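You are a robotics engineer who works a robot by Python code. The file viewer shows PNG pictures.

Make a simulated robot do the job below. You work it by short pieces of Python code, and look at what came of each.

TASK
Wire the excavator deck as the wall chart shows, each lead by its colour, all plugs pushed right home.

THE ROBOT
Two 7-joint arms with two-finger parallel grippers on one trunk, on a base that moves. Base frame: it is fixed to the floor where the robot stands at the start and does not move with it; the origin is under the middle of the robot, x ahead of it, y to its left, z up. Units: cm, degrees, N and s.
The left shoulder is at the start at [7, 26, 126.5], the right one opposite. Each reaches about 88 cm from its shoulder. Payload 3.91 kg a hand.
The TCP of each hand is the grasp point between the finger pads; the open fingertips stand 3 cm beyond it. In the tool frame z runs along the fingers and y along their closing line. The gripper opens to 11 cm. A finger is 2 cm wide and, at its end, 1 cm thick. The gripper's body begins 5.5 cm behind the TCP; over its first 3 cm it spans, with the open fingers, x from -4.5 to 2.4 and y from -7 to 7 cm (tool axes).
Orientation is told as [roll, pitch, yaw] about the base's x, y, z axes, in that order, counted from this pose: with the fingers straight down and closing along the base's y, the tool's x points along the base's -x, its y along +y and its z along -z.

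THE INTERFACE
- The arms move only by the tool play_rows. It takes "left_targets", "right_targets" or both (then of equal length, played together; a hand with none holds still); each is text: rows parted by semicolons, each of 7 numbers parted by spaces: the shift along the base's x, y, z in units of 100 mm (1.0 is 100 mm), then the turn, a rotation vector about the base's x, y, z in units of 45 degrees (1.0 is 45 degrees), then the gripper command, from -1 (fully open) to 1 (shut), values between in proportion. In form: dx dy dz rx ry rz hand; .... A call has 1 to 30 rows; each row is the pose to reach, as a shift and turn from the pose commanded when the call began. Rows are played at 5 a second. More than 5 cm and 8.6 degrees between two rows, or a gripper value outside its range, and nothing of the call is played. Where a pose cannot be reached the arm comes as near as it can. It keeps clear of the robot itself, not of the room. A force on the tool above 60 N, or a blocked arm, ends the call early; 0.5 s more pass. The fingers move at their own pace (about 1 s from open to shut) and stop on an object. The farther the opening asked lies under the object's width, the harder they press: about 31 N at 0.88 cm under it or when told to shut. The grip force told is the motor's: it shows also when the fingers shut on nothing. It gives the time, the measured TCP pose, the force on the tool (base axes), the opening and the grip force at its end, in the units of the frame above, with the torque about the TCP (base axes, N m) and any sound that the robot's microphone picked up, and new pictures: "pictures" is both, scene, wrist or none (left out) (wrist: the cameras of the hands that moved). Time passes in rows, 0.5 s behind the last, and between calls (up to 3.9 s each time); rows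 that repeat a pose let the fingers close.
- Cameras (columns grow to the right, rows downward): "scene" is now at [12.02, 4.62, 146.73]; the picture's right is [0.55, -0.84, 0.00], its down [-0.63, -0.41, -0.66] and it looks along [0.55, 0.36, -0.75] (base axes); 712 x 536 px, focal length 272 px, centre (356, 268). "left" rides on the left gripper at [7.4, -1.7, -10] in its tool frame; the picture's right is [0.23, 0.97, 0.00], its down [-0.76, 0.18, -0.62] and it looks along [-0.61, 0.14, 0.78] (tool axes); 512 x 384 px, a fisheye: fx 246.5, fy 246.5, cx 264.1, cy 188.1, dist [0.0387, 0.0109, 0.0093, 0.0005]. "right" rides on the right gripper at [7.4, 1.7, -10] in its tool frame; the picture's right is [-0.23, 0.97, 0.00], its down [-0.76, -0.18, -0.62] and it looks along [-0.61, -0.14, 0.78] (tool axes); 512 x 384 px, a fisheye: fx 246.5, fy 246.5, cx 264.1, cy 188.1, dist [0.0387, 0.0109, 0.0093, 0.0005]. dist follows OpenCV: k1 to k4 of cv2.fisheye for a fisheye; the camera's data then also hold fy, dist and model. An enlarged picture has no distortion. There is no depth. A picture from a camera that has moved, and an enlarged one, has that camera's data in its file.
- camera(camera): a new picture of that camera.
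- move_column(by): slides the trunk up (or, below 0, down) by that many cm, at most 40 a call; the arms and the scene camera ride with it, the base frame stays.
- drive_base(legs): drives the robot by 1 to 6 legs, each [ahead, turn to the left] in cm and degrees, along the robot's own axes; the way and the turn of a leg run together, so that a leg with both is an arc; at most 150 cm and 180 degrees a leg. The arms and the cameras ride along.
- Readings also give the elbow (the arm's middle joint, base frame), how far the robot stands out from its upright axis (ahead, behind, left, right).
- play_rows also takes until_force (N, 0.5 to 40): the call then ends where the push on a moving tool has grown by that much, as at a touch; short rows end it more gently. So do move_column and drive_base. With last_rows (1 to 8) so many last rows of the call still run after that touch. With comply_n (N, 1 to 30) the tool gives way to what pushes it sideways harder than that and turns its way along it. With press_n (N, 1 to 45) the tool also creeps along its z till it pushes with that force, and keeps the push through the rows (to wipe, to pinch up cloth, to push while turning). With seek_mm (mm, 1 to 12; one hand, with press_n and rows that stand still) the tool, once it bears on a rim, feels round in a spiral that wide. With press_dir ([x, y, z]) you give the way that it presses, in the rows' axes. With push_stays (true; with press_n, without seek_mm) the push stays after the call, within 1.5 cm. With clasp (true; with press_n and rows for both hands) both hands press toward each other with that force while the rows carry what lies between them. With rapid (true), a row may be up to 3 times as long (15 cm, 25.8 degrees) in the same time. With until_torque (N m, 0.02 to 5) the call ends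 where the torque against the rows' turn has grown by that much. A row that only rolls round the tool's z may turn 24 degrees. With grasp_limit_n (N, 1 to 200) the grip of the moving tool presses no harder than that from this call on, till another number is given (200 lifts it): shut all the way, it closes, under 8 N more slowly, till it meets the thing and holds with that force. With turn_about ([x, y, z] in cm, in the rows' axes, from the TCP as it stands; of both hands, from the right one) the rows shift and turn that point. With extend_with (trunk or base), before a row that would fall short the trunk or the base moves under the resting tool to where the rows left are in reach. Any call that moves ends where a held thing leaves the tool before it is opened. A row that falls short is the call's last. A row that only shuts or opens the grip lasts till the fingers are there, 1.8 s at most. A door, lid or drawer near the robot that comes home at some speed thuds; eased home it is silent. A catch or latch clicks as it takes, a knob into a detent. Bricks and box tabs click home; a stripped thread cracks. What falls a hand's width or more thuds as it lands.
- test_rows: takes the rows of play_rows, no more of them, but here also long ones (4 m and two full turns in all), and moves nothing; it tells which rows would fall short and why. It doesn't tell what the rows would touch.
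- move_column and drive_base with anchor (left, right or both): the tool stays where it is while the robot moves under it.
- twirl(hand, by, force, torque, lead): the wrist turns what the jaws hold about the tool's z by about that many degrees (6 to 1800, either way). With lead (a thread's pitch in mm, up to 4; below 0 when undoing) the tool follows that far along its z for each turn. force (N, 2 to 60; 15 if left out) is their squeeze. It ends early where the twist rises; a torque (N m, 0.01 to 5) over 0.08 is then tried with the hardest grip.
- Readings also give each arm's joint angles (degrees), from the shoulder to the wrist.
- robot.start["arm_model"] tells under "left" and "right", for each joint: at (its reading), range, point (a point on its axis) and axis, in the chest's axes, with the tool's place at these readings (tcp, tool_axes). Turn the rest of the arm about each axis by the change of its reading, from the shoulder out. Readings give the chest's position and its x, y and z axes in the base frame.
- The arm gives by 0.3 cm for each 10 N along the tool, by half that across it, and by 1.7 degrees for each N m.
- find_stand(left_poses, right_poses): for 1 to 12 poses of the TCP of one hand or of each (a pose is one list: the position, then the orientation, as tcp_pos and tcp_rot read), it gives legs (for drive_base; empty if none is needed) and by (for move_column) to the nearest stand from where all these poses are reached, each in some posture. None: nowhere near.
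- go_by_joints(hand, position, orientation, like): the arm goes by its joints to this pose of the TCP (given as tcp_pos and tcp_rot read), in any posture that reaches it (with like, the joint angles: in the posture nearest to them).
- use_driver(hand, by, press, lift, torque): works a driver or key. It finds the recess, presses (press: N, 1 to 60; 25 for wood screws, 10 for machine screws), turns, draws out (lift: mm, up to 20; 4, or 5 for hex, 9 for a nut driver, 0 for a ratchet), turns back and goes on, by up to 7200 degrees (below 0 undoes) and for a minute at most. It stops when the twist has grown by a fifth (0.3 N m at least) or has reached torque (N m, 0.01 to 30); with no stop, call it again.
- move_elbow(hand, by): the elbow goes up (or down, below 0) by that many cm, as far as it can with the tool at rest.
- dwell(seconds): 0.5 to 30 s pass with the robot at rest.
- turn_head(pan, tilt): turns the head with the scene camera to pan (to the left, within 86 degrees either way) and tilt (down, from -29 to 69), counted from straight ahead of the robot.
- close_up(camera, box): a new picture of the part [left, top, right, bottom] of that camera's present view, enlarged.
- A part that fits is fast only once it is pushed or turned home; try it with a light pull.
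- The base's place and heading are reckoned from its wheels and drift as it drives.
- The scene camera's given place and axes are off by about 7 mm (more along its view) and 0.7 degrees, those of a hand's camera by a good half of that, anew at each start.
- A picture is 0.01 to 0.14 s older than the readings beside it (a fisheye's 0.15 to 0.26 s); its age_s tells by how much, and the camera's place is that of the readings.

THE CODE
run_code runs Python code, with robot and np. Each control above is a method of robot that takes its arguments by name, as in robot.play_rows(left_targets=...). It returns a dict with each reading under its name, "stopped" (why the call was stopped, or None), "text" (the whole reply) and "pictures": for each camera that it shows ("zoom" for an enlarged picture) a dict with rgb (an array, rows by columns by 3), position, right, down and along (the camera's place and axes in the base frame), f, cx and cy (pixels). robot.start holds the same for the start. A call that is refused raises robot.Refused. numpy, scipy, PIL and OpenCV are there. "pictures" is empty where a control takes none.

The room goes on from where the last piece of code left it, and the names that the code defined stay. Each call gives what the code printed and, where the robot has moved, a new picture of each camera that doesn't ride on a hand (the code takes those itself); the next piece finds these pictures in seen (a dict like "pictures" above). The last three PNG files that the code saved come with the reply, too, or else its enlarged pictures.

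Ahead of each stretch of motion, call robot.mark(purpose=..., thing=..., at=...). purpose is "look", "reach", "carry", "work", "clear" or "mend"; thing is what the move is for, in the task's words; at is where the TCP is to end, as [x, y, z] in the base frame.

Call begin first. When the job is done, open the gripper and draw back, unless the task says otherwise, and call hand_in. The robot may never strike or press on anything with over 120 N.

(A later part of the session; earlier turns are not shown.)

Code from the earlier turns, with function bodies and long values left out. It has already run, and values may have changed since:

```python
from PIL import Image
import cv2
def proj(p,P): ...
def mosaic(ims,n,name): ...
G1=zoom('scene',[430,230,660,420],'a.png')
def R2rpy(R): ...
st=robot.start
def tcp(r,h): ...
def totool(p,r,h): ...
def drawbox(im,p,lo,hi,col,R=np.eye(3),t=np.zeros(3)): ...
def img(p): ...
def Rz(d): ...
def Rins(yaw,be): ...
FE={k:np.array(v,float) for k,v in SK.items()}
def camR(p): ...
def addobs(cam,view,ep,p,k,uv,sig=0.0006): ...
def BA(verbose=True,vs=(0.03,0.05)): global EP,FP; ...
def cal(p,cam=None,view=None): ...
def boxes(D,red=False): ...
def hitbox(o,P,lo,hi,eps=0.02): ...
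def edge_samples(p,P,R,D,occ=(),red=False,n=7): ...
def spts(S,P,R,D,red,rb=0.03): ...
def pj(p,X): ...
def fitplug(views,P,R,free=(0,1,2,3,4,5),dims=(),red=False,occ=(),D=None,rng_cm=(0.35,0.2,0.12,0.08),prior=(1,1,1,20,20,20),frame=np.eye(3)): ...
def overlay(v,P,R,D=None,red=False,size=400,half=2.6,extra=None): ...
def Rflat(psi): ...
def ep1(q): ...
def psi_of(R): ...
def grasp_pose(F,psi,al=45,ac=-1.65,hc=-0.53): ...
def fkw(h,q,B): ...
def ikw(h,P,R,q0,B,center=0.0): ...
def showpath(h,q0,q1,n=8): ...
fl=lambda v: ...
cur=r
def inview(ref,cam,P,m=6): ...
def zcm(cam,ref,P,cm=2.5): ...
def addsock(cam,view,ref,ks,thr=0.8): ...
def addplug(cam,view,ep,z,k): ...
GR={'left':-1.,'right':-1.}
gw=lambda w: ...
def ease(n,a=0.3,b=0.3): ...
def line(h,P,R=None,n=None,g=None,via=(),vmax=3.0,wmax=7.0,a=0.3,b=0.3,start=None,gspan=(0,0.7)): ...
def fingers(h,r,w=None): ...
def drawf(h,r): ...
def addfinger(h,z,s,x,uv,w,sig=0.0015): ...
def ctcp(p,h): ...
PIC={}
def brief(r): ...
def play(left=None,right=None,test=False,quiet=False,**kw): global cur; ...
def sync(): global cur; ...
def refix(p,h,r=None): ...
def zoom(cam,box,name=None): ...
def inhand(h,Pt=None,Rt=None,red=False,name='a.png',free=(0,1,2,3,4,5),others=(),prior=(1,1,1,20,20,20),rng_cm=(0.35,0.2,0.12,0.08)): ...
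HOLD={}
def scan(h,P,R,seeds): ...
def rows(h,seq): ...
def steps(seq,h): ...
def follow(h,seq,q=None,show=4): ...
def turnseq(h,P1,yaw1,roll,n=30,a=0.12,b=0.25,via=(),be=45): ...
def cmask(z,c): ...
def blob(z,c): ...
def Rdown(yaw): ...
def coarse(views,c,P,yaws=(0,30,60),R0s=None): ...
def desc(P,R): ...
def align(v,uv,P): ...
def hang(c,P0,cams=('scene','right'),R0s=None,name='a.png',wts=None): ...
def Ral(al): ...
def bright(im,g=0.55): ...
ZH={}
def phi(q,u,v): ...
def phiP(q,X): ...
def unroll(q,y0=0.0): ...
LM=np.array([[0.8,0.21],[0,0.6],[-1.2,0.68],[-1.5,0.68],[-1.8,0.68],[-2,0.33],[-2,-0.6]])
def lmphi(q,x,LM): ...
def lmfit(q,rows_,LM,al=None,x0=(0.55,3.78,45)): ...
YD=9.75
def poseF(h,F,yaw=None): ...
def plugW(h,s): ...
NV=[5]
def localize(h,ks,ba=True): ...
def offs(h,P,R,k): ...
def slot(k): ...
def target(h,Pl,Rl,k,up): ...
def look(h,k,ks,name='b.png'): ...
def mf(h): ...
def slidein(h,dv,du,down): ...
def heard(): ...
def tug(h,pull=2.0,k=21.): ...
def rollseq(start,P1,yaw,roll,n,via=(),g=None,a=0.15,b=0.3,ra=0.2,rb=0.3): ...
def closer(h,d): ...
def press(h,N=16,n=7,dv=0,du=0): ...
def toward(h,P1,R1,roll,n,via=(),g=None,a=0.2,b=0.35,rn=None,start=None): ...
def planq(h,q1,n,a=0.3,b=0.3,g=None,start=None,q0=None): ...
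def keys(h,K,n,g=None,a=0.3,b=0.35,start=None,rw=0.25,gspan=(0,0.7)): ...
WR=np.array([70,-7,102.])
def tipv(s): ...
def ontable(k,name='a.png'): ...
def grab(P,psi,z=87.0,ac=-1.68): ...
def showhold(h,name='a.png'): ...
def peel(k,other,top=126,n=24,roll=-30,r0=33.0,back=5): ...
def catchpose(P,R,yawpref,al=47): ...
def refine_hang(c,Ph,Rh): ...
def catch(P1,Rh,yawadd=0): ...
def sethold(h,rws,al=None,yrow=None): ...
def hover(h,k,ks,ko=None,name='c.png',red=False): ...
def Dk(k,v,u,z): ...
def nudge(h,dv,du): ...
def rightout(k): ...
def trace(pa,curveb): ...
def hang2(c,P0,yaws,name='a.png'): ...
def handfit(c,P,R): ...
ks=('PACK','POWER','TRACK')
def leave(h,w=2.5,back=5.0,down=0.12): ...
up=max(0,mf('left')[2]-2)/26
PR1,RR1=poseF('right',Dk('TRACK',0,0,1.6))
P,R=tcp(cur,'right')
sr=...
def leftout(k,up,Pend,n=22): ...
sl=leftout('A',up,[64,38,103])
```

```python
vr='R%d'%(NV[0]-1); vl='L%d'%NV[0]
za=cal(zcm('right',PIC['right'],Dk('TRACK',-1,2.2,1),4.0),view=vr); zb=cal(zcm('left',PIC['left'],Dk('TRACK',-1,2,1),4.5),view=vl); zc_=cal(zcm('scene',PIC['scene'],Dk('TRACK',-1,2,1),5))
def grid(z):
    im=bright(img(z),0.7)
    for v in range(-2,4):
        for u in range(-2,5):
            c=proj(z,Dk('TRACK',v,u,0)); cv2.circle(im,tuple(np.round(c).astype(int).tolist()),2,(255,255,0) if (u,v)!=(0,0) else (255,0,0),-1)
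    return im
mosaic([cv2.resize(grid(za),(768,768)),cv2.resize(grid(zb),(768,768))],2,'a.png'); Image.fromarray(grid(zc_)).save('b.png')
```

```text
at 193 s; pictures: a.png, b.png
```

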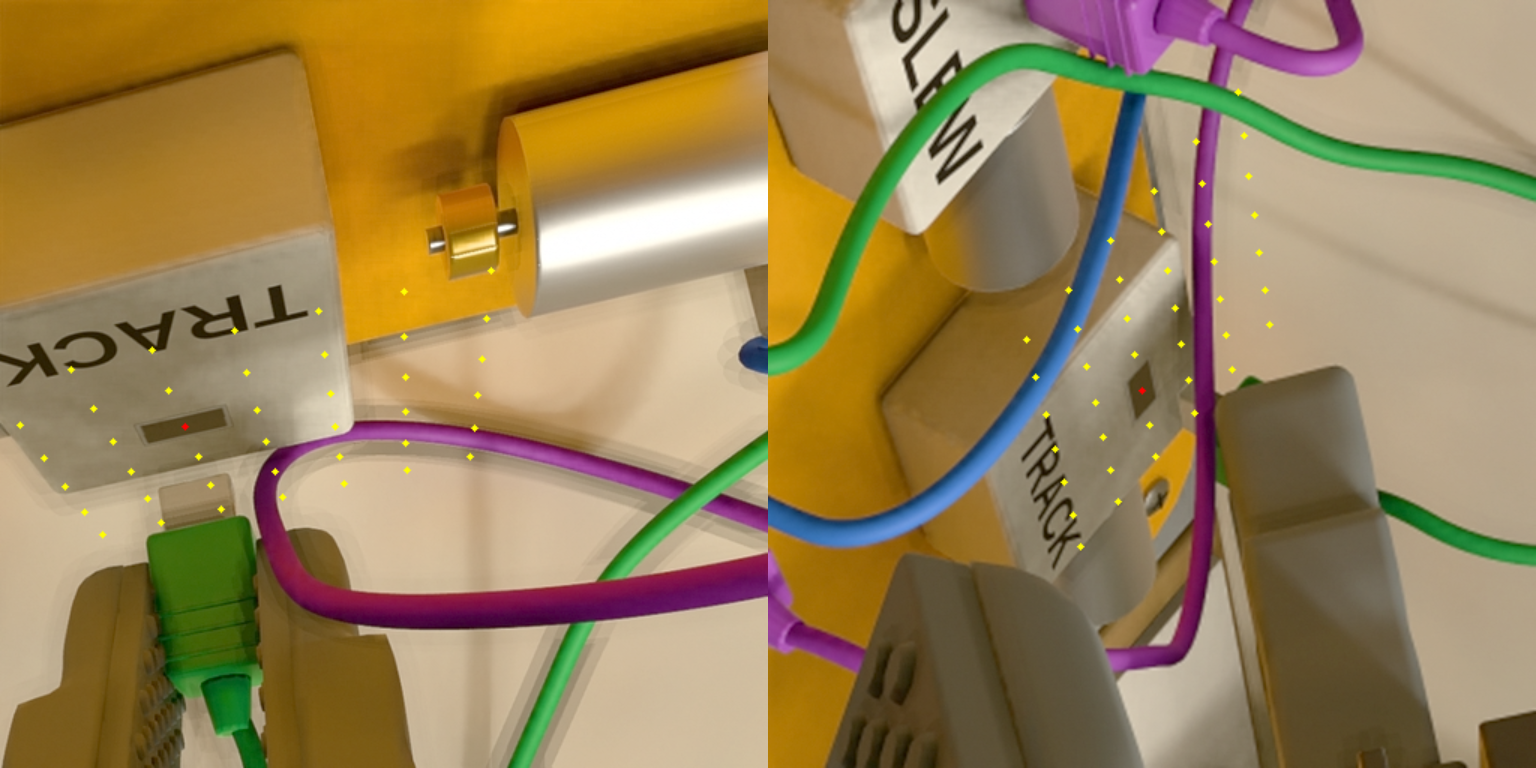

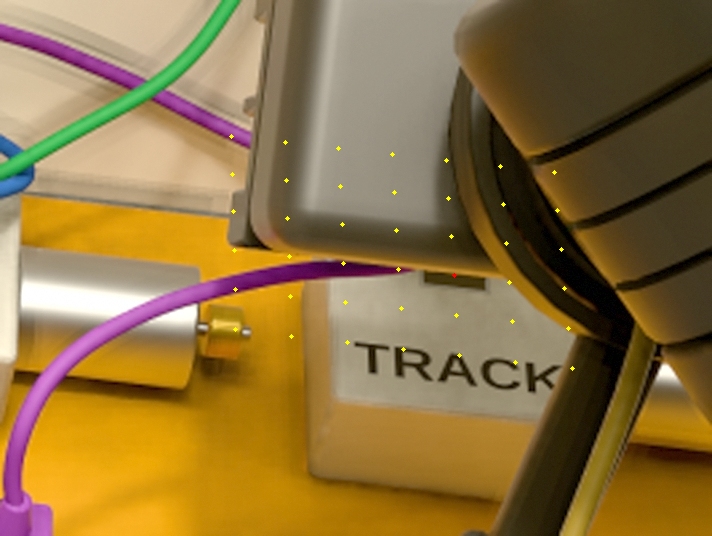

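```python
A_,B_=za,zb
k=512/768
trace([tuple(np.array(p)*k) for p in[(470,609),(360,607),(310,592),(282,562),(268,525),(264,490),(275,462),(305,447),(350,434),(400,429),(470,436)]],[(k*(x-768),k*y) for x,y in[(1120,660),(1160,658),(1185,645),(1197,590),(1204,500),(1205,400),(1203,300),(1204,200),(1211,110),(1222,60)]])
```

```text
(np.float64(313.3333333333333), np.float64(406.0)) [([-4.6, 2.8, 4.6], 0.0), ([-3.6, 2.9, 4.3], 0.0)]
(np.float64(240.0), np.float64(404.66666666666663)) [([-4.1, 1.9, 4.3], 0.0), ([-3.4, 1.9, 4.0], 0.0)]
(np.float64(206.66666666666666), np.float64(394.66666666666663)) [([-4.1, 1.4, 4.0], 0.0), ([-3.0, 1.4, 3.6], 0.0)]
(np.float64(188.0), np.float64(374.66666666666663)) [([-4.3, 1.2, 3.7], 0.01), ([-1.9, 1.1, 2.9], 0.0)]
(np.float64(178.66666666666666), np.float64(350.0)) [([-4.4, 1.2, 3.4], 0.0), ([-0.6, 0.9, 1.9], 0.0)]
(np.float64(176.0), np.float64(326.66666666666663)) [([0.6, 0.9, 0.9], 0.0)]
(np.float64(183.33333333333331), np.float64(308.0)) [([1.7, 1.0, 0.0], 0.0)]
(np.float64(203.33333333333331), np.float64(298.0)) [([2.3, 1.5, -0.4], 0.0), ([4.8, 1.5, -1.8], 0.19)]
(np.float64(233.33333333333331), np.float64(289.3333333333333)) [([3.0, 2.2, -0.8], 0.0), ([4.3, 2.3, -1.4], 0.06)]
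(np.float64(266.66666666666663), np.float64(286.0)) [([3.4, 3.0, -0.9], 0.0)]
(np.float64(313.3333333333333), np.float64(290.66666666666663)) [([2.3, 4.0, -0.0], 0.0)]
at 193 s; pictures: none, as the robot has not moved
```

```python
P,R=tcp(cur,'right'); F0=np.array([0.19,-0.03,1.59])
def at(v,u,z): return P+Rz(YD)@(np.array([v,u,z])-F0)
s=line('right',at(-0.05,0,1.05),via=[at(-0.2,-1.5,1.55),at(-1.1,-1.9,1.12),at(-1.3,-0.7,1.05),at(-0.9,0.05,1.05)],n=16,a=0.2,b=0.3)
robot.mark(purpose='work',thing='ease the purple lead aside from the TRACK socket',at=fl(s[-1][0]))
play(right=s)
d=hover('right','TRACK',('TRACK',),('POWER','TRACK','PACK'))
vr='R%d'%(NV[0]-1); vl='L%d'%NV[0]
za=cal(zcm('right',PIC['right'],Dk('TRACK',-1,2.2,1),4.0),view=vr); zb=cal(zcm('left',PIC['left'],Dk('TRACK',-1,2,1),4.5),view=vl)
mosaic([cv2.resize(grid(za),(768,768)),cv2.resize(grid(zb),(768,768))],2,'a.png')
```

```text
left [ 64.12  37.96 102.35] [  45.2    0.4 -124.4] F [0.1, 0.9, 0.1] w 2.61 g 0.1 q [ 69.  44. -69. 121. -59. -29.  15.]
right [84.21 11.09 91.13] [  0.1 -42.6   9.5] F [-0.1, -1.0, -0.4] w 1.31 g 31.3 q [ 72.  24. -89.  83. -50. -48. 130.]
t 196.5 stopped None chest [13.49, 14.06, 126.16] []
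R47 TRACK 0.73 [85.82 11.36 87.04] | 
Traceback (most recent call last):
  File "code107", line 7, in <module>
    d=hover('right','TRACK',('TRACK',),('POWER','TRACK','PACK'))
  File "code81", line 6, in hover
    P,R,v,_=localize(h,ks); o='left' if h=='right' else 'right'; vo=None
            ~~~~~~~~^^^^^^
  File "code52", line 8, in localize
    print(v,'view corr',VW[v],'res mrad',[round(1000*np.linalg.norm(camR(p).T@((FE[o['k']]-p['position'])/np.linalg.norm(FE[o['k']]-p['position']))-o['d']),1) for o in OBS[n0:]])
                        ~~^^^
KeyError: 'R47'
at 197 s; pictures: scene, 777_zoom.png
```

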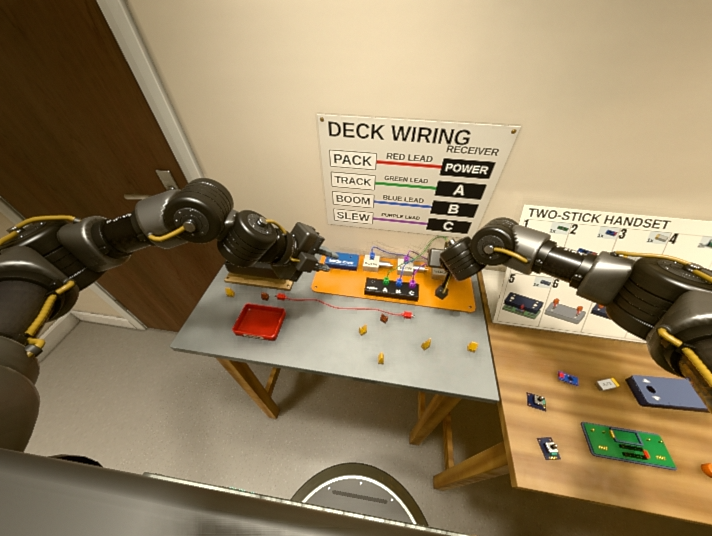

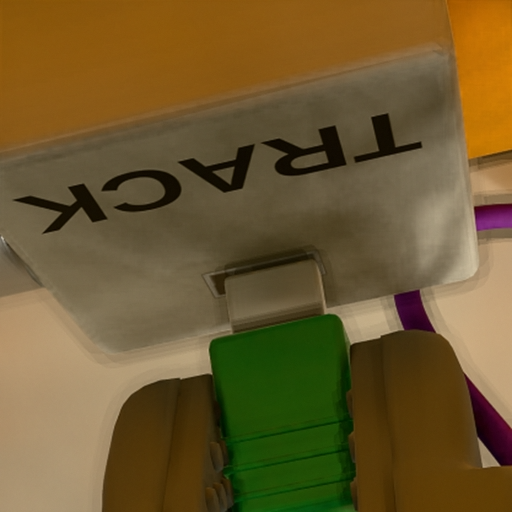

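```python
Pl,Rl,vl,_=localize('left',('POWER','TRACK'))
NV[0]+=1; vr='R%d'%NV[0]; z=zcm('right',PIC['right'],FE['TRACK']); addobs('right',vr,1,z,'TRACK',(264.5,274),0.001); BA(False,vs=(0.09,0.1))
za=cal(zcm('right',PIC['right'],Dk('TRACK',-1,1.5,1),3.5),view=vr); zb=cal(zcm('left',PIC['left'],Dk('TRACK',-1,1,1),3.5),view=vl)
mosaic([cv2.resize(grid(za),(768,768)),cv2.resize(grid(zb),(768,768))],2,'a.png')
p=cal(PIC['right'],'right',vr); q=totool(cal(PIC['right'],'right'),cur,'right'); Rr=camR(p)@camR(q).T; Pr=p['position']-Rr@q['position']
F,Rw=offs('right',Pr,Rr,'TRACK')
mosaic([overlay(z,F,Rw,size=700,half=2.0,extra=slot('TRACK')) for z in(za,zb)],2,'b.png')
```

```text
L48 POWER 0.96 [74.02 28.42 87.02] | L48 TRACK 0.66 [85.58 11.56 87.04] | 
L48 view corr [-0.03  0.    0.   -0.   -0.02 -0.01] res mrad [np.float64(0.0)]
tip - socket (to wall, left, up) [-0.15  0.07  0.11] rot err [ 0.07  0.15 -0.22]
at 197 s; pictures: a.png, b.png
```

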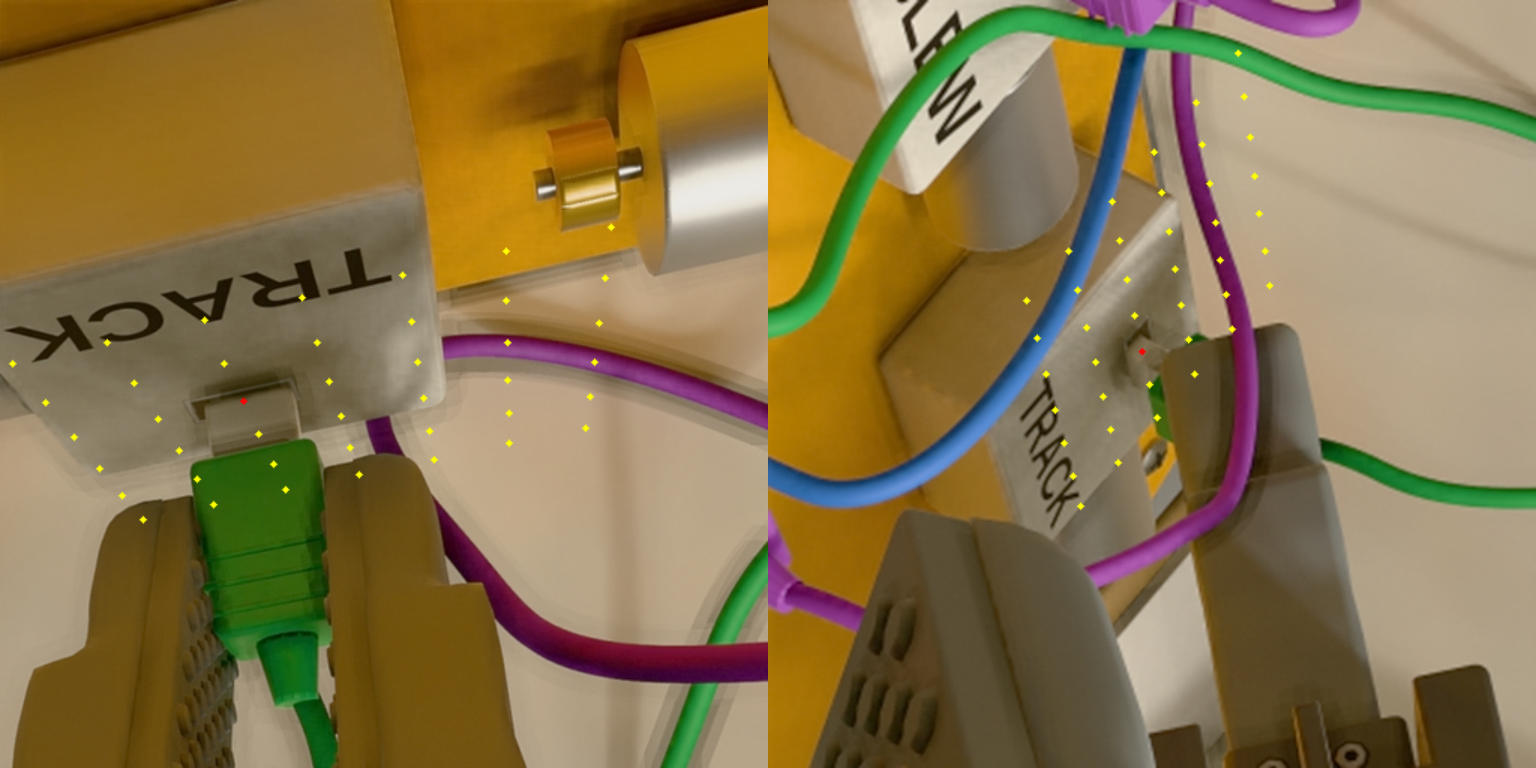

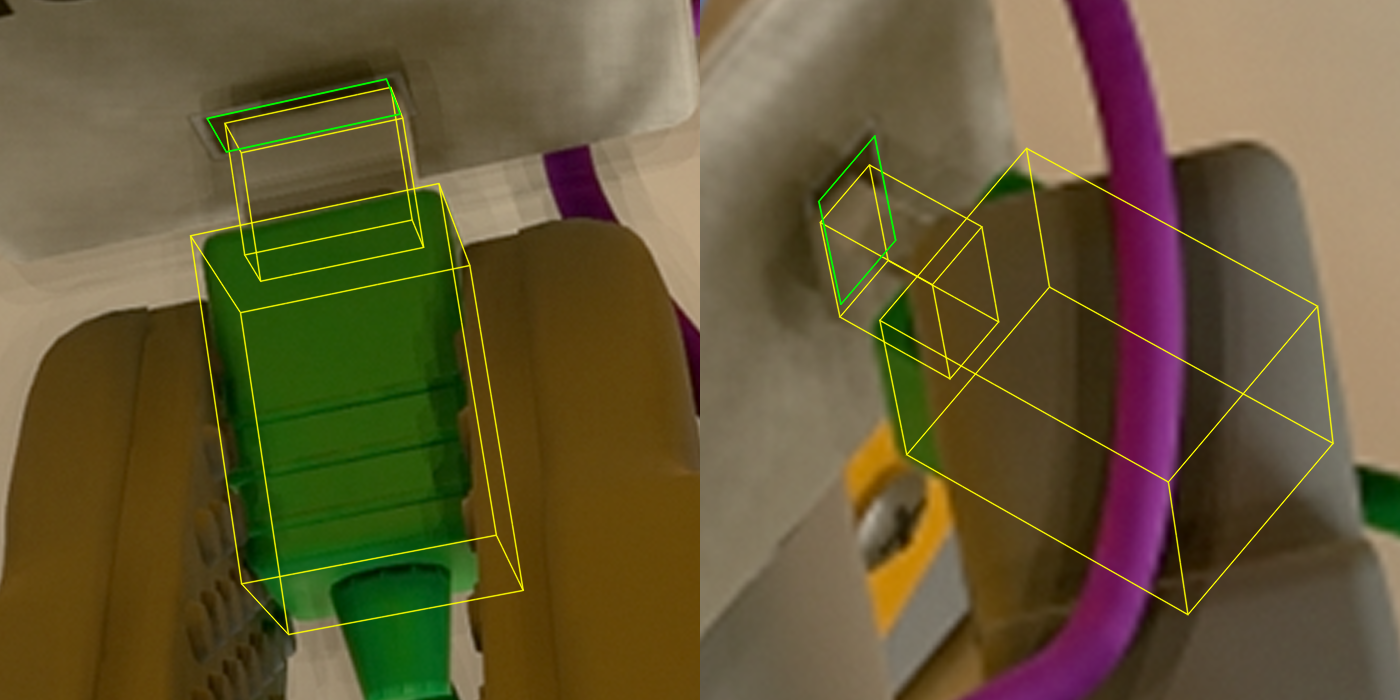

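```python
robot.mark(purpose='work',thing='push the green plug into the TRACK socket',at=fl(tcp(cur,'right')[0]+[0,0,-0.9]))
P,R=tcp(cur,'right'); d=Rz(YD)@np.array([0.11,-0.07,0])
play(right=[(P+d+[0,0,0.03],R,1.0)]*2+[(P+d+[0,0,-z],R,1.0) for z in(0.13,0.26,0.4)],until_force=6,quiet=True); print(tcp(cur,'right')[0]-P,cur['right_ft_force'],cur['stopped'])
def plain(h,k,name):
    o='left' if h=='right' else 'right'; C=FE[k]+[0,0,0.6]
    mosaic([cv2.resize(bright(img(zcm(c,PIC[c],C,2.0)),0.65),(700,700)) for c in(h,o)],2,name)
plain('right','TRACK','a.png')
```

```text
[ 0.13 -0.04 -0.24] [0.9, 1.3, 1.6] None
at 198 s; pictures: scene, a.png
```

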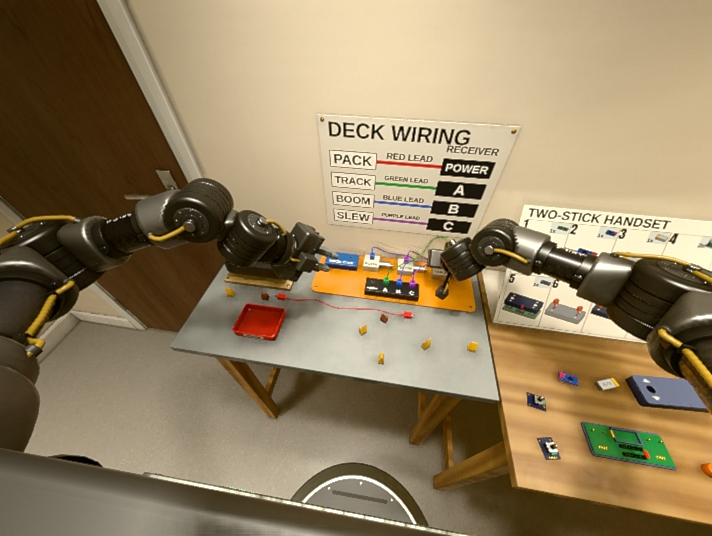

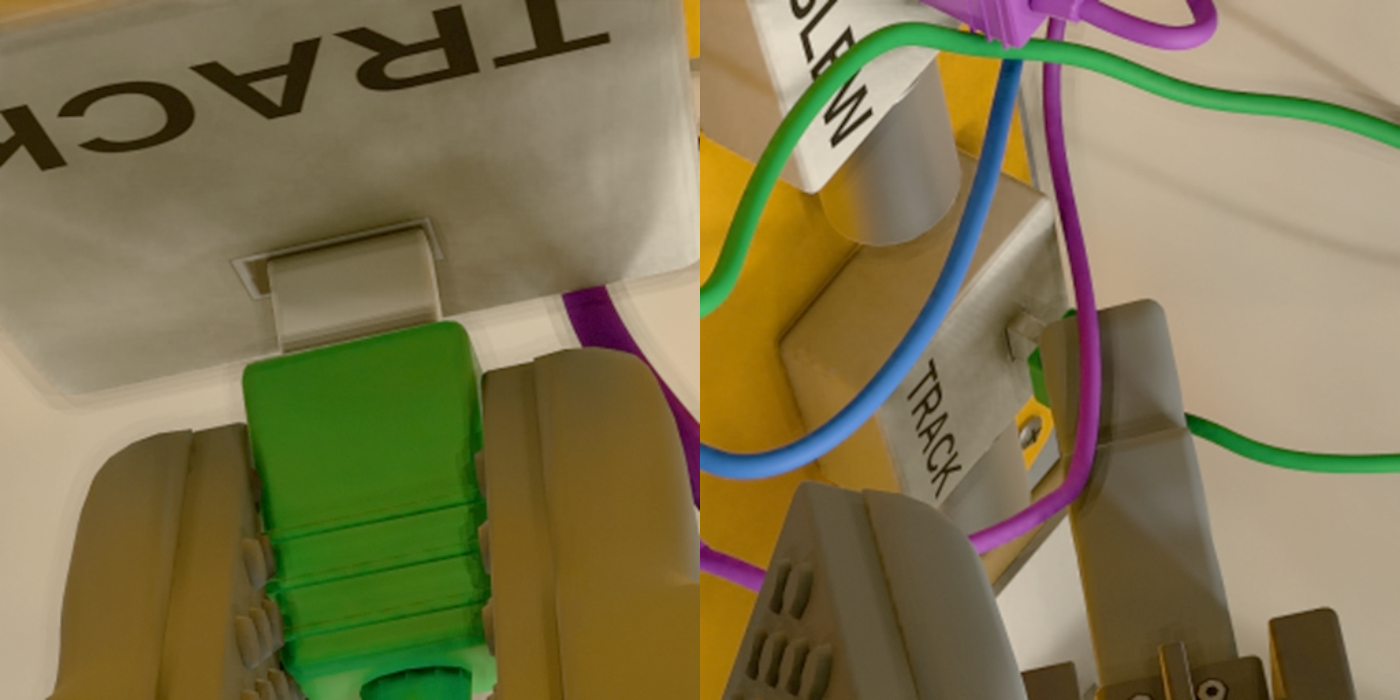

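```python
P0=tcp(cur,'right')[0]
press('right',du=-0.07,n=9); plain('right','TRACK','a.png')
if heard()==['heard: snap']:
    tug('right',pull=2,k=21); plain('right','TRACK','b.png')
```

```text
press [ 0.   -0.15 -0.71] [-0.3, -0.4, 16.9] None ['heard: snap']
tug 0.9 [ 0.03  0.04 -0.06] [0.64 0.63 1.29] None []
at 201 s; pictures: scene, a.png, b.png
```

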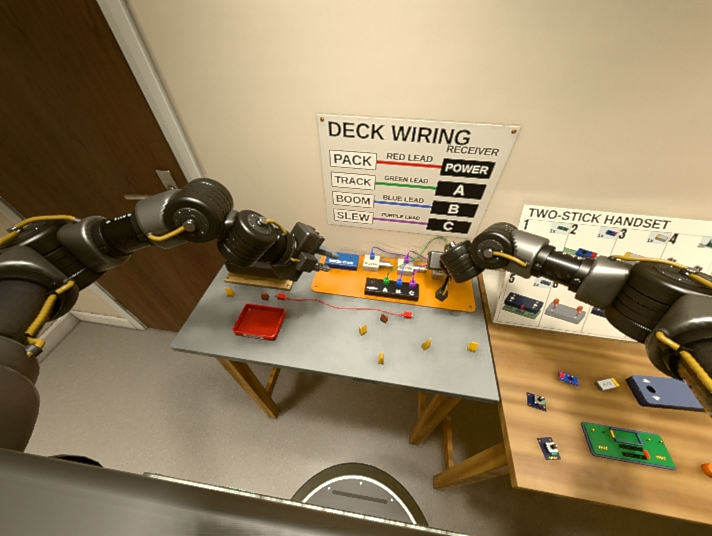

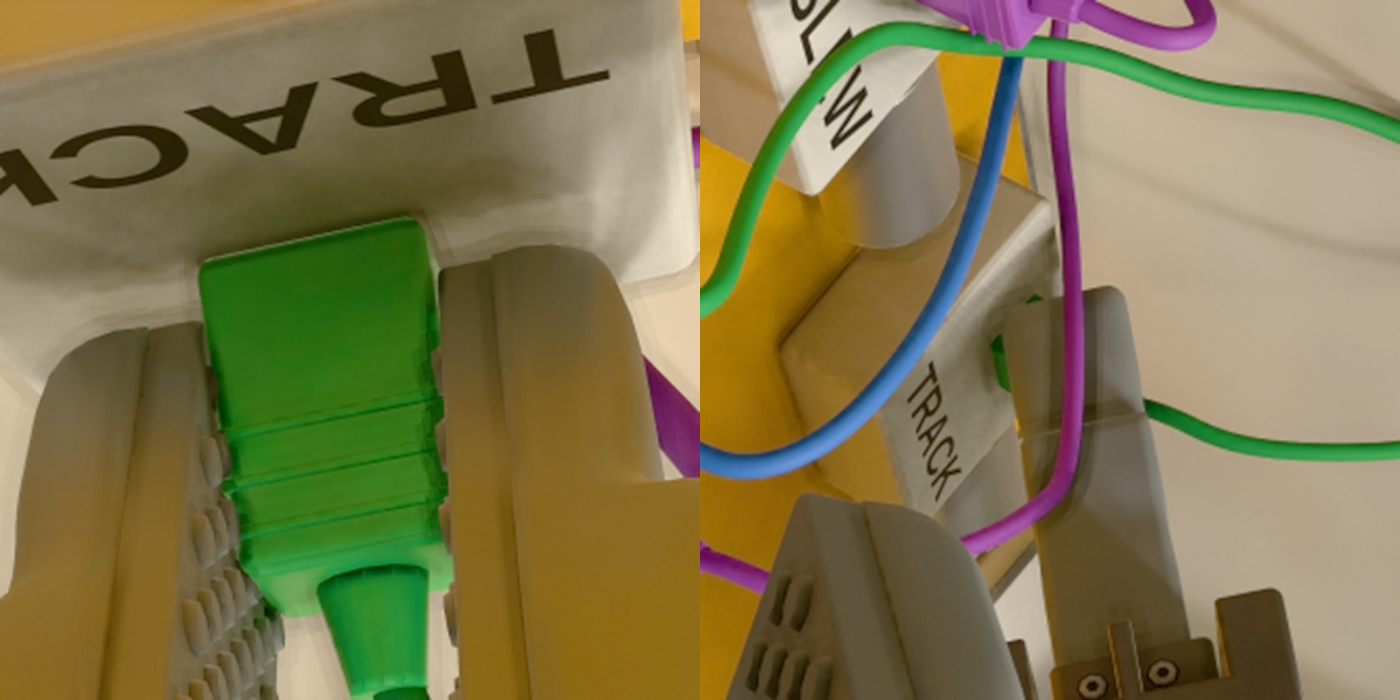

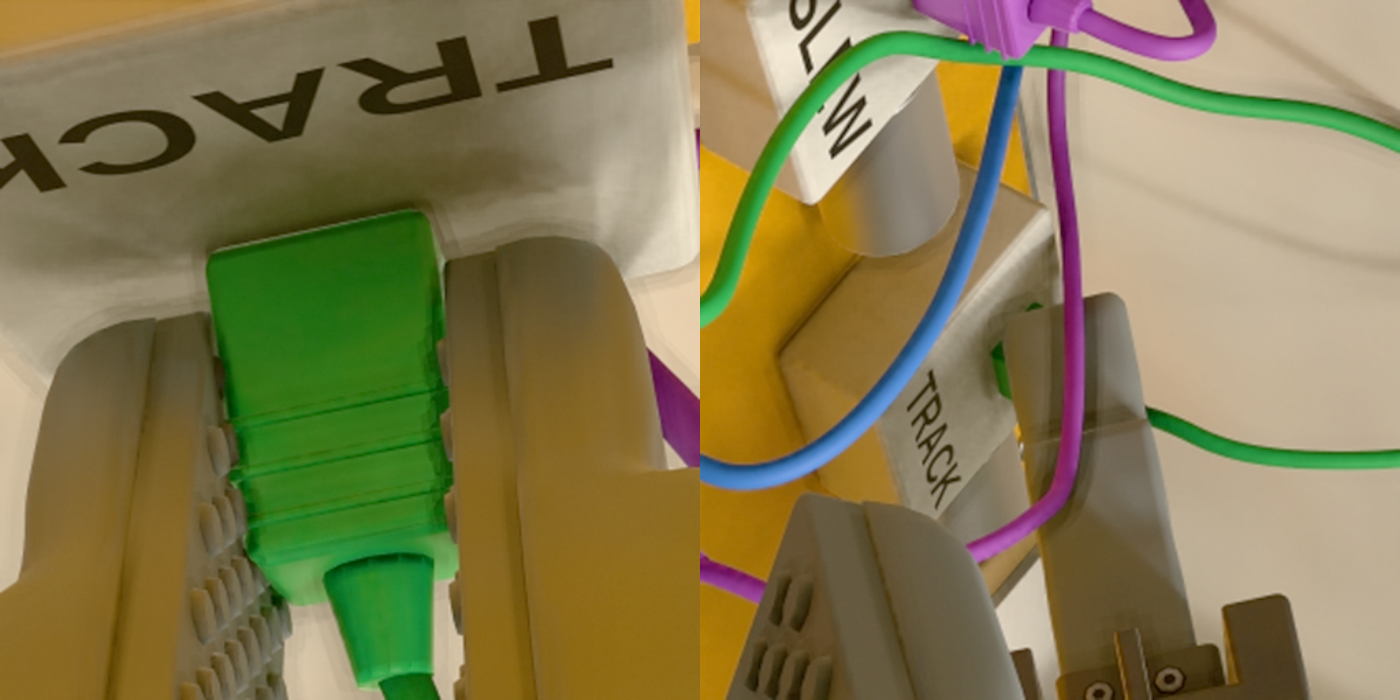

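```python
P,R=tcp(cur,'right'); play(right=[(P+[0,0,0.2*s],R,1.0) for s in(0.5,1,1,1)],quiet=True); print(mf('right'),heard()); plain('right','TRACK','a.png')
sr=leave('right',w=2.15,down=0.13,back=3.5); sr=[(sr[0][0],sr[0][1],1.0)]+sr
sr+=keys('right',[([78.5,6.5,96.5],Rins(22,44)),([73.5,-1,100],Rins(46,46)),(WR,Rins(65,47))],16,g=gw(3.6),a=0.08,start=sr[-1],gspan=(0.4,1))
P,R=tcp(cur,'left'); Pg,Rg=grasp_pose(FE['rR'],-80,ac=-1.78); Pg[2]=87.0; print(Pg)
sl=[(P,R,GR['left'])]*7+toward('left',Pg+[0,0,1.6],Rg,90,23,via=[[65,27,101.5],Pg+[-0.5,0.8,8.5]],g=gw(2.5),rn=18,a=0.4,b=0.3)
print(steps(sl,'left'),steps(sr,'right')); follow('left',sl,show=5); follow('right',sr,show=4)
print([round(np.linalg.norm(a[0]-b[0])) for a,b in zip(sl,sr+[sr[-1]]*9)])
def bodyv(s):
    p,R,g=s; c=[Rz(-YD)@(p+R@[x,y,z]-FE['C']) for x in(-2.4,2.4) for y in(-6.5,6.5) for z in(-5.5,-10.5)]; c=max(c,key=lambda a:a[0]); return (round(float(c[0]),1),round(float(c[2]),1))
print([bodyv(s) for s in sl[7::2]])
t=play(left=sl,right=sr,test=True)
ims=[]
for yy in(5.8,6.1,6.4):
    q=cal(totool(G1,st,'right'),'scene'); im=bright(img(G1),0.7); drawbox(im,q,(-2.2,-yy,-10.3),(2.2,yy,-5.5),(0,255,0)); ims.append(im)
mosaic(ims[1:2],1,'b.png')
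```

```text
[-1.44  2.05 -3.82] []
[67.48 19.17 87.  ]
(30, np.float64(1.927672414189682), np.float64(9.011833228461114)) (23, np.float64(2.0053818515003394), np.float64(4.854915830332562))
4 [ 64.  38. 102.] [ 69.  44. -69. 121. -59. -29.  15.] 0.0
9 [ 64.  37. 102.] [ 69.  43. -70. 120. -58. -25.   3.] 0.0
14 [ 64.  32. 102.] [ 72.  37. -73. 114. -55. -15. -41.] 0.0
19 [66. 23. 99.] [ 73.  25. -80. 100. -51.  -5. -88.] 0.0
24 [67. 19. 92.] [  71.   17.  -88.   84.  -45.    4. -120.] 0.0
29 [67. 19. 89.] [  68.   15.  -89.   79.  -42.    5. -124.] 0.0
3 [84. 11. 90.] [ 71.  24. -88.  82. -48. -49. 129.] 0.01
7 [82. 10. 93.] [ 72.  27. -86.  91. -57. -51. 135.] 0.02
11 [77.  5. 97.] [ 74.  42. -85. 110. -51. -44. 122.] 0.0
15 [ 74.  -1. 100.] [ 73.  59. -83. 118. -41. -25.  99.] 0.0
19 [ 71.  -6. 102.] [ 74.  70. -82. 117. -39.  -3.  81.] 0.0
[36, 36, 36, 36, 35, 35, 34, 34, 34, 34, 34, 33, 33, 33, 32, 32, 31, 31, 30, 29, 29, 28, 28, 28, 28, 29, 29, 29, 29, 30]
[(-6.0, 23.8), (-6.6, 24.0), (-7.9, 24.2), (-7.1, 16.5), (-5.3, 17.2), (-3.8, 17.2), (-2.6, 16.4), (-1.9, 14.7), (-1.7, 12.0), (-1.5, 9.4), (-1.5, 7.7), (-1.5, 7.2)]
every row is in reach
at 202 s; pictures: scene, a.png, b.png
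```

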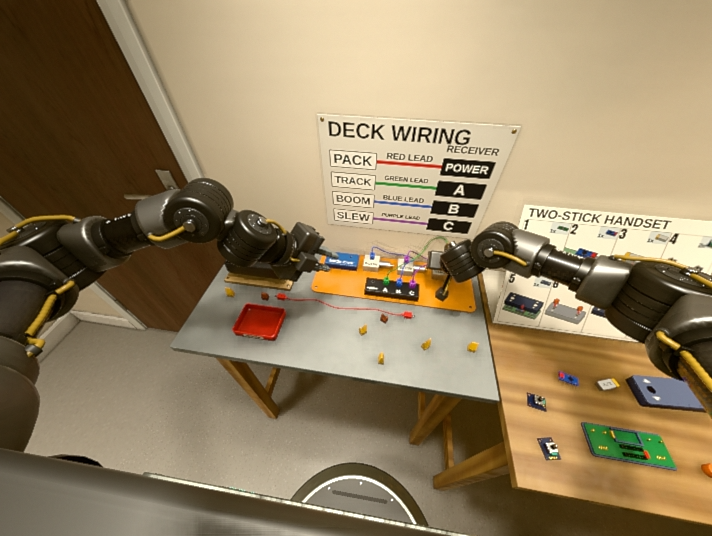

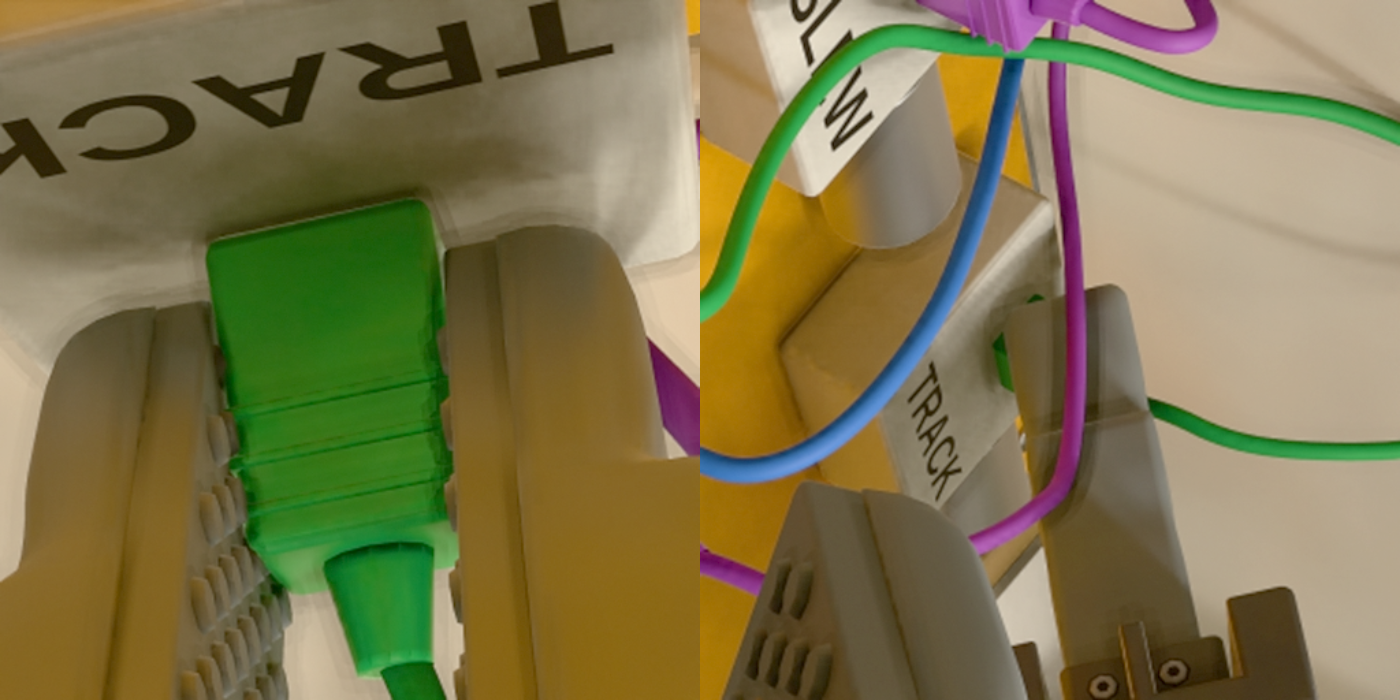

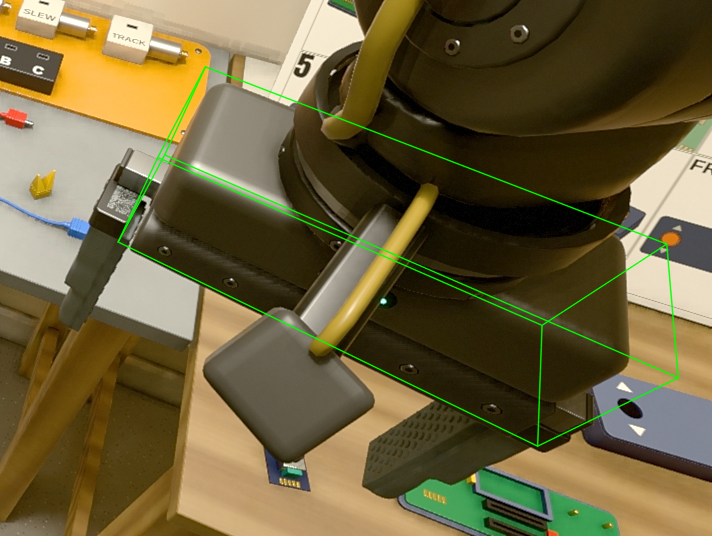

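```python
print(len(sl),len(sr),steps(sr,'right'))
for i,s in enumerate(sr): print(i,s[0].round(1),R2rpy(s[1]).round(0),round(s[2],2))
for i,s in enumerate(sl): print(i,s[0].round(1),R2rpy(s[1]).round(0),round(s[2],2))
```

```text
30 23 (23, np.float64(2.0053818515003394), np.float64(4.854915830332562))
0 [84.4 11.  90. ] [  0. -42.  10.] 1.0
1 [84.4 11.  90. ] [  0. -42.  10.] 0.61
2 [84.4 11.  90. ] [  0. -42.  10.] 0.61
3 [84.1 10.9 90.3] [  0. -42.  10.] 0.61
4 [83.6 10.8 90.9] [  0. -42.  10.] 0.61
5 [82.9 10.7 91.6] [  0. -42.  10.] 0.61
6 [82.1 10.6 92.5] [  0. -42.  10.] 0.61
7 [81.7 10.1 93. ] [  0. -42.  11.] 0.61
8 [80.6  9.  94.3] [  0. -43.  15.] 0.61
9 [79.5  7.8 95.4] [  0. -43.  18.] 0.61
10 [78.5  6.5 96.5] [  0. -44.  22.] 0.61
11 [77.5  5.2 97.4] [ -0. -44.  26.] 0.61
12 [76.5  3.8 98.1] [ -0. -45.  31.] 0.61
13 [75.6  2.3 98.8] [ -0. -45.  35.] 0.59
14 [74.6  0.9 99.4] [ -0. -46.  40.] 0.57
15 [73.7 -0.6 99.9] [ -0. -46.  45.] 0.54
16 [ 72.8  -2.1 100.4] [  0. -46.  50.] 0.51
17 [ 71.9  -3.6 100.9] [  0. -46.  54.] 0.48
18 [ 71.2  -4.8 101.3] [  0. -47.  58.] 0.46
19 [ 70.7  -5.8 101.6] [  0. -47.  61.] 0.43
20 [ 70.3  -6.5 101.8] [  0. -47.  63.] 0.4
21 [ 70.1  -6.9 102. ] [  0. -47.  65.] 0.37
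22 [ 70.  -7. 102.] [  0. -47.  65.] 0.35
0 [ 64.1  38.  102.3] [  45.    0. -124.] 0.53
1 [ 64.1  38.  102.3] [  45.    0. -124.] 0.53
2 [ 64.1  38.  102.3] [  45.    0. -124.] 0.53
3 [ 64.1  38.  102.3] [  45.    0. -124.] 0.53
4 [ 64.1  38.  102.3] [  45.    0. -124.] 0.53
5 [ 64.1  38.  102.3] [  45.    0. -124.] 0.53
6 [ 64.1  38.  102.3] [  45.    0. -124.] 0.53
7 [ 64.1  37.9 102.3] [  45.    1. -126.] 0.53
8 [ 64.1  37.6 102.3] [  45.    3. -129.] 0.53
9 [ 64.1  37.1 102.4] [  45.    6. -134.] 0.53
10 [ 64.2  36.4 102.4] [  44.   10. -142.] 0.53
11 [ 64.2  35.4 102.4] [  43.   15. -150.] 0.53
12 [ 64.2  34.3 102.5] [  42.   19. -158.] 0.53
13 [ 64.3  33.  102.5] [  40.   23. -167.] 0.54
14 [ 64.4  31.5 102.4] [  37.   27. -175.] 0.54
15 [ 64.6  29.9 102.2] [ 35.  31. 175.] 0.54
16 [ 64.8  28.1 101.8] [ 31.  34. 166.] 0.54
17 [ 65.1  26.3 101.2] [ 27.  38. 156.] 0.54
18 [ 65.5  24.6 100.4] [ 22.  40. 145.] 0.54
19 [65.9 23.1 99.4] [ 17.  42. 133.] 0.54
20 [66.4 21.7 98.1] [ 11.  44. 122.] 0.54
21 [66.7 20.6 96.7] [  6.  45. 112.] 0.54
22 [67.  19.8 95.1] [  3.  45. 105.] 0.55
23 [67.2 19.4 93.5] [  1.  45. 101.] 0.55
24 [67.3 19.2 92. ] [  0.  45. 100.] 0.55
25 [67.4 19.2 90.8] [  0.  45. 100.] 0.55
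26 [67.4 19.2 89.8] [  0.  45. 100.] 0.55
27 [67.5 19.2 89.2] [  0.  45. 100.] 0.55
28 [67.5 19.2 88.7] [  0.  45. 100.] 0.55
29 [67.5 19.2 88.6] [  0.  45. 100.] 0.55
at 202 s; pictures: none, as the robot has not moved
```

```python
P0,R0=tcp(cur,'left')
sl=[(P0,R0,GR['left'])]*7+toward('left',Pg+[0,0,1.6],Rg,90,23,via=[[65,27,101.5],Pg+[-0.5,0.8,8.5]],g=gw(2.5),rn=20,a=0.4,b=0.3)
print(steps(sl,'left'))
r=play(left=sl,right=sr,test=True)
q,w=follow('left',sl,show=6); print(w)
```

```text
(30, np.float64(1.927672414189682), np.float64(8.139772537493283))
every row is in reach
5 [ 64.  38. 102.] [ 69.  44. -69. 121. -59. -29.  15.] 0.0
11 [ 64.  35. 102.] [ 70.  42. -70. 118. -57. -22. -10.] 0.0
17 [ 65.  26. 101.] [ 72.  30. -75. 108. -54. -13. -57.] 0.0
23 [67. 19. 93.] [  71.   18.  -86.   87.  -45.    1. -111.] 0.0
29 [67. 19. 89.] [  69.   15.  -90.   80.  -41.    5. -123.] 0.0
23.113307907139074
at 202 s; pictures: scene
```

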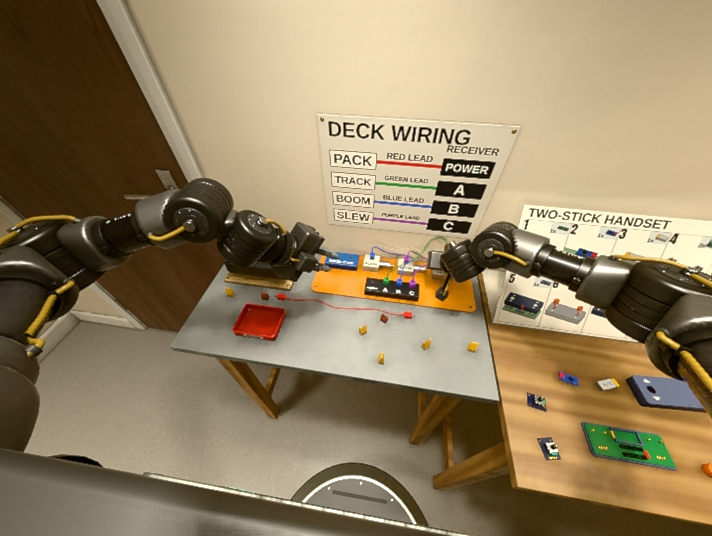

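```python
robot.mark(purpose='reach',thing='red lead, first plug (right hand lets go of the green plug and clears)',at=fl(Pg))
play(left=sl,right=sr)
Pb,psi=ontable('rR')
mosaic([img(zcm('scene',PIC['scene'],[80,22,88],14)),PIC['left']['rgb']],2,'b.png') if False else None
Image.fromarray(PIC['left']['rgb']).save('b.png')
```

```text
left [67.47 19.17 88.82] [-0.4 45.  99.6] F [-0.1, 0.3, -0.4] w 2.61 g 0.1 q [  69.   15.  -90.   80.  -41.    5. -124.]
right [ 69.98  -7.07 102.19] [ -0.2 -47.4  65.5] F [-0.7, -0.6, 0.0] w 3.59 g 0.1 q [ 73.  72. -82. 116. -39.   3.  77.]
t 208.9 stopped None chest [13.41, 14.11, 126.43] []
rR [67.87 15.98 84.6 ] -82.3 [-0.17 -0.04  0.    0.    0.   -2.27] 0.006371001644670094
at 209 s; pictures: scene, a.png, b.png
```

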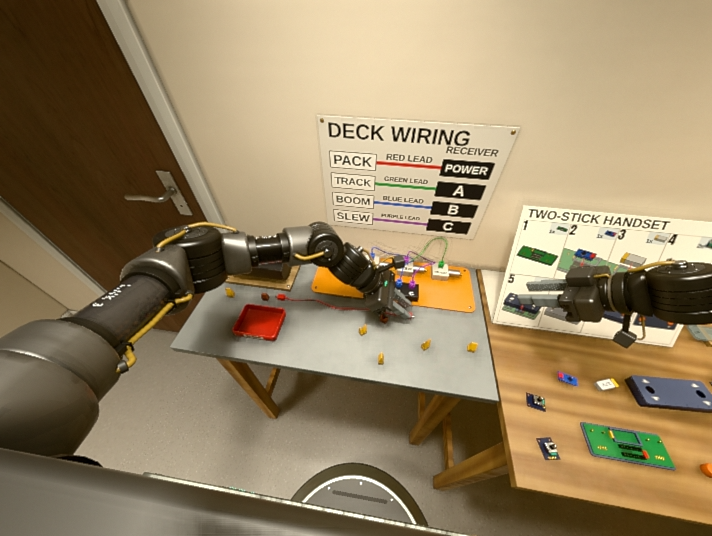

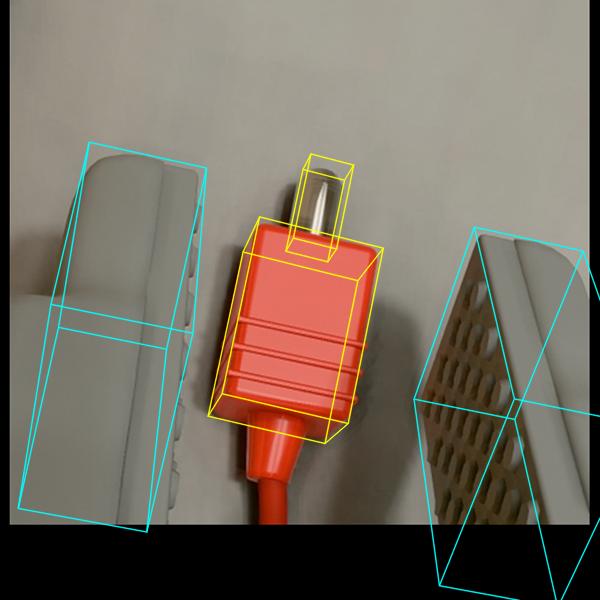

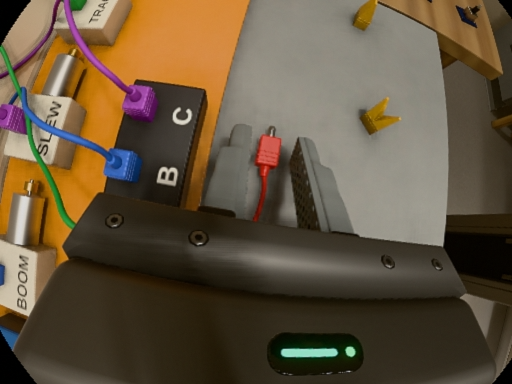

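```python
print(LM)
Pg2,Rg2=grasp_pose(Pb,-81,ac=-1.78); print(Pg2,R2rpy(Rg2),tcp(cur,'left')[0])
grab(Pb,-81,ac=-1.78)
im=showhold('left')
```

```text
[[ 0.8   0.21]
 [ 0.    0.6 ]
 [-1.14  0.68]
 [-1.45  0.68]
 [-1.75  0.68]
 [-1.99  0.33]
 [-1.96 -0.6 ]]
[67.37 19.14 86.9 ] [ 0. 45. 99.] [67.47 19.17 88.82]
down [67.44 19.11 87.03] [0.0, 0.0, 0.0] None
left [67.47 19.17 87.06] [ 0.3 45.1 99.1] F [-0.2, 0.6, 0.4] w 1.29 g 30.9 q [  68.   14.  -92.   77.  -40.    7. -126.]
right [ 69.98  -7.08 102.19] [ -0.2 -47.4  65.4] F [0.5, 0.1, 0.3] w 3.59 g 0.1 q [ 73.  72. -82. 116. -39.   3.  77.]
t 211.2 stopped None chest [13.41, 14.11, 126.43] []
at 211 s; pictures: scene, a.png
```

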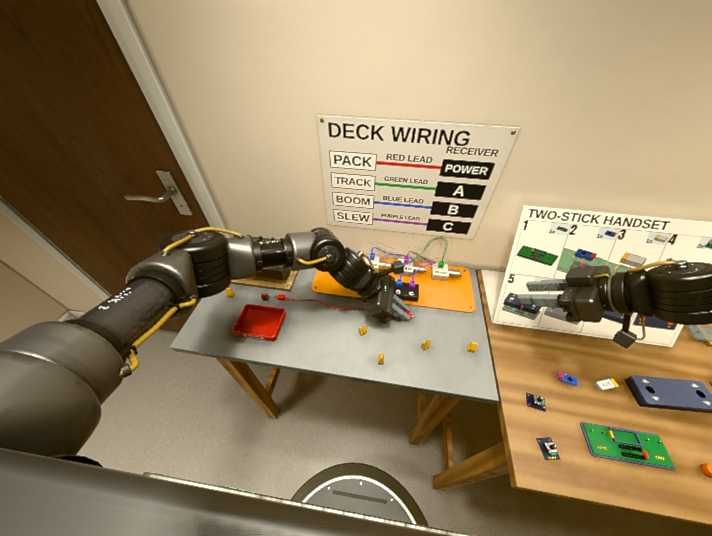

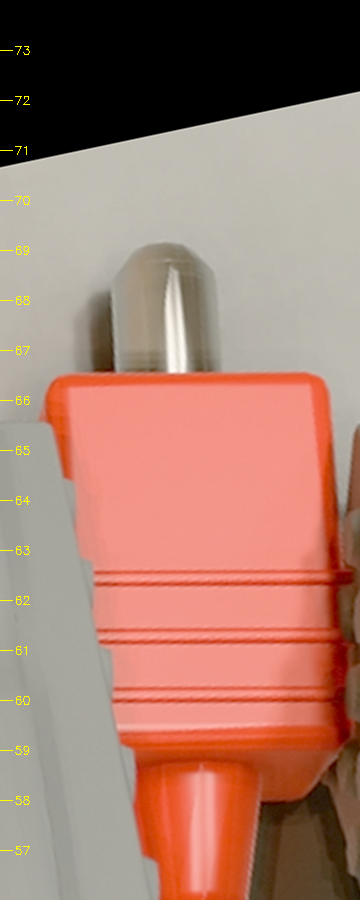

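```python
print(HOLD['left'][0])
print(lmfit(ZH['left'],[np.nan,373,577,636,695,762,801],LM,45))
print(lmfit(ZH['left'],[np.nan,373,577,636,695,762,801],LM,None))
print(lmfit(ZH['left'],[243,373,577,636,695,762,801],LM,45))
P,R=tcp(cur,'left'); print('table-based F in tool', R.T@(Pb-P))
Image.fromarray(img(zcm('scene',PIC['scene'],[65,36,84],24))).save('b.png')
```

```text
[0.57 0.   3.82]
(array([ 0.56,  3.96, 45.03]), array([ 1.88, -1.89, -1.8 , -0.95,  0.72,  2.3 ,  0.5 ]), array([0.03, 0.05, 0.05]))
(array([ 0.53,  3.98, 46.33]), array([ 0.65, -1.14, -0.68,  0.5 ,  1.12, -0.45]), array([0.03, 0.05, 0.36]))
(array([ 0.72,  3.69, 44.99]), array([-5.56,  7.34,  0.03, -0.92, -1.11, -0.54,  0.61, -0.28]), array([0.02, 0.03, 0.05]))
table-based F in tool [0.52 0.09 4.01]
at 211 s; pictures: b.png
```

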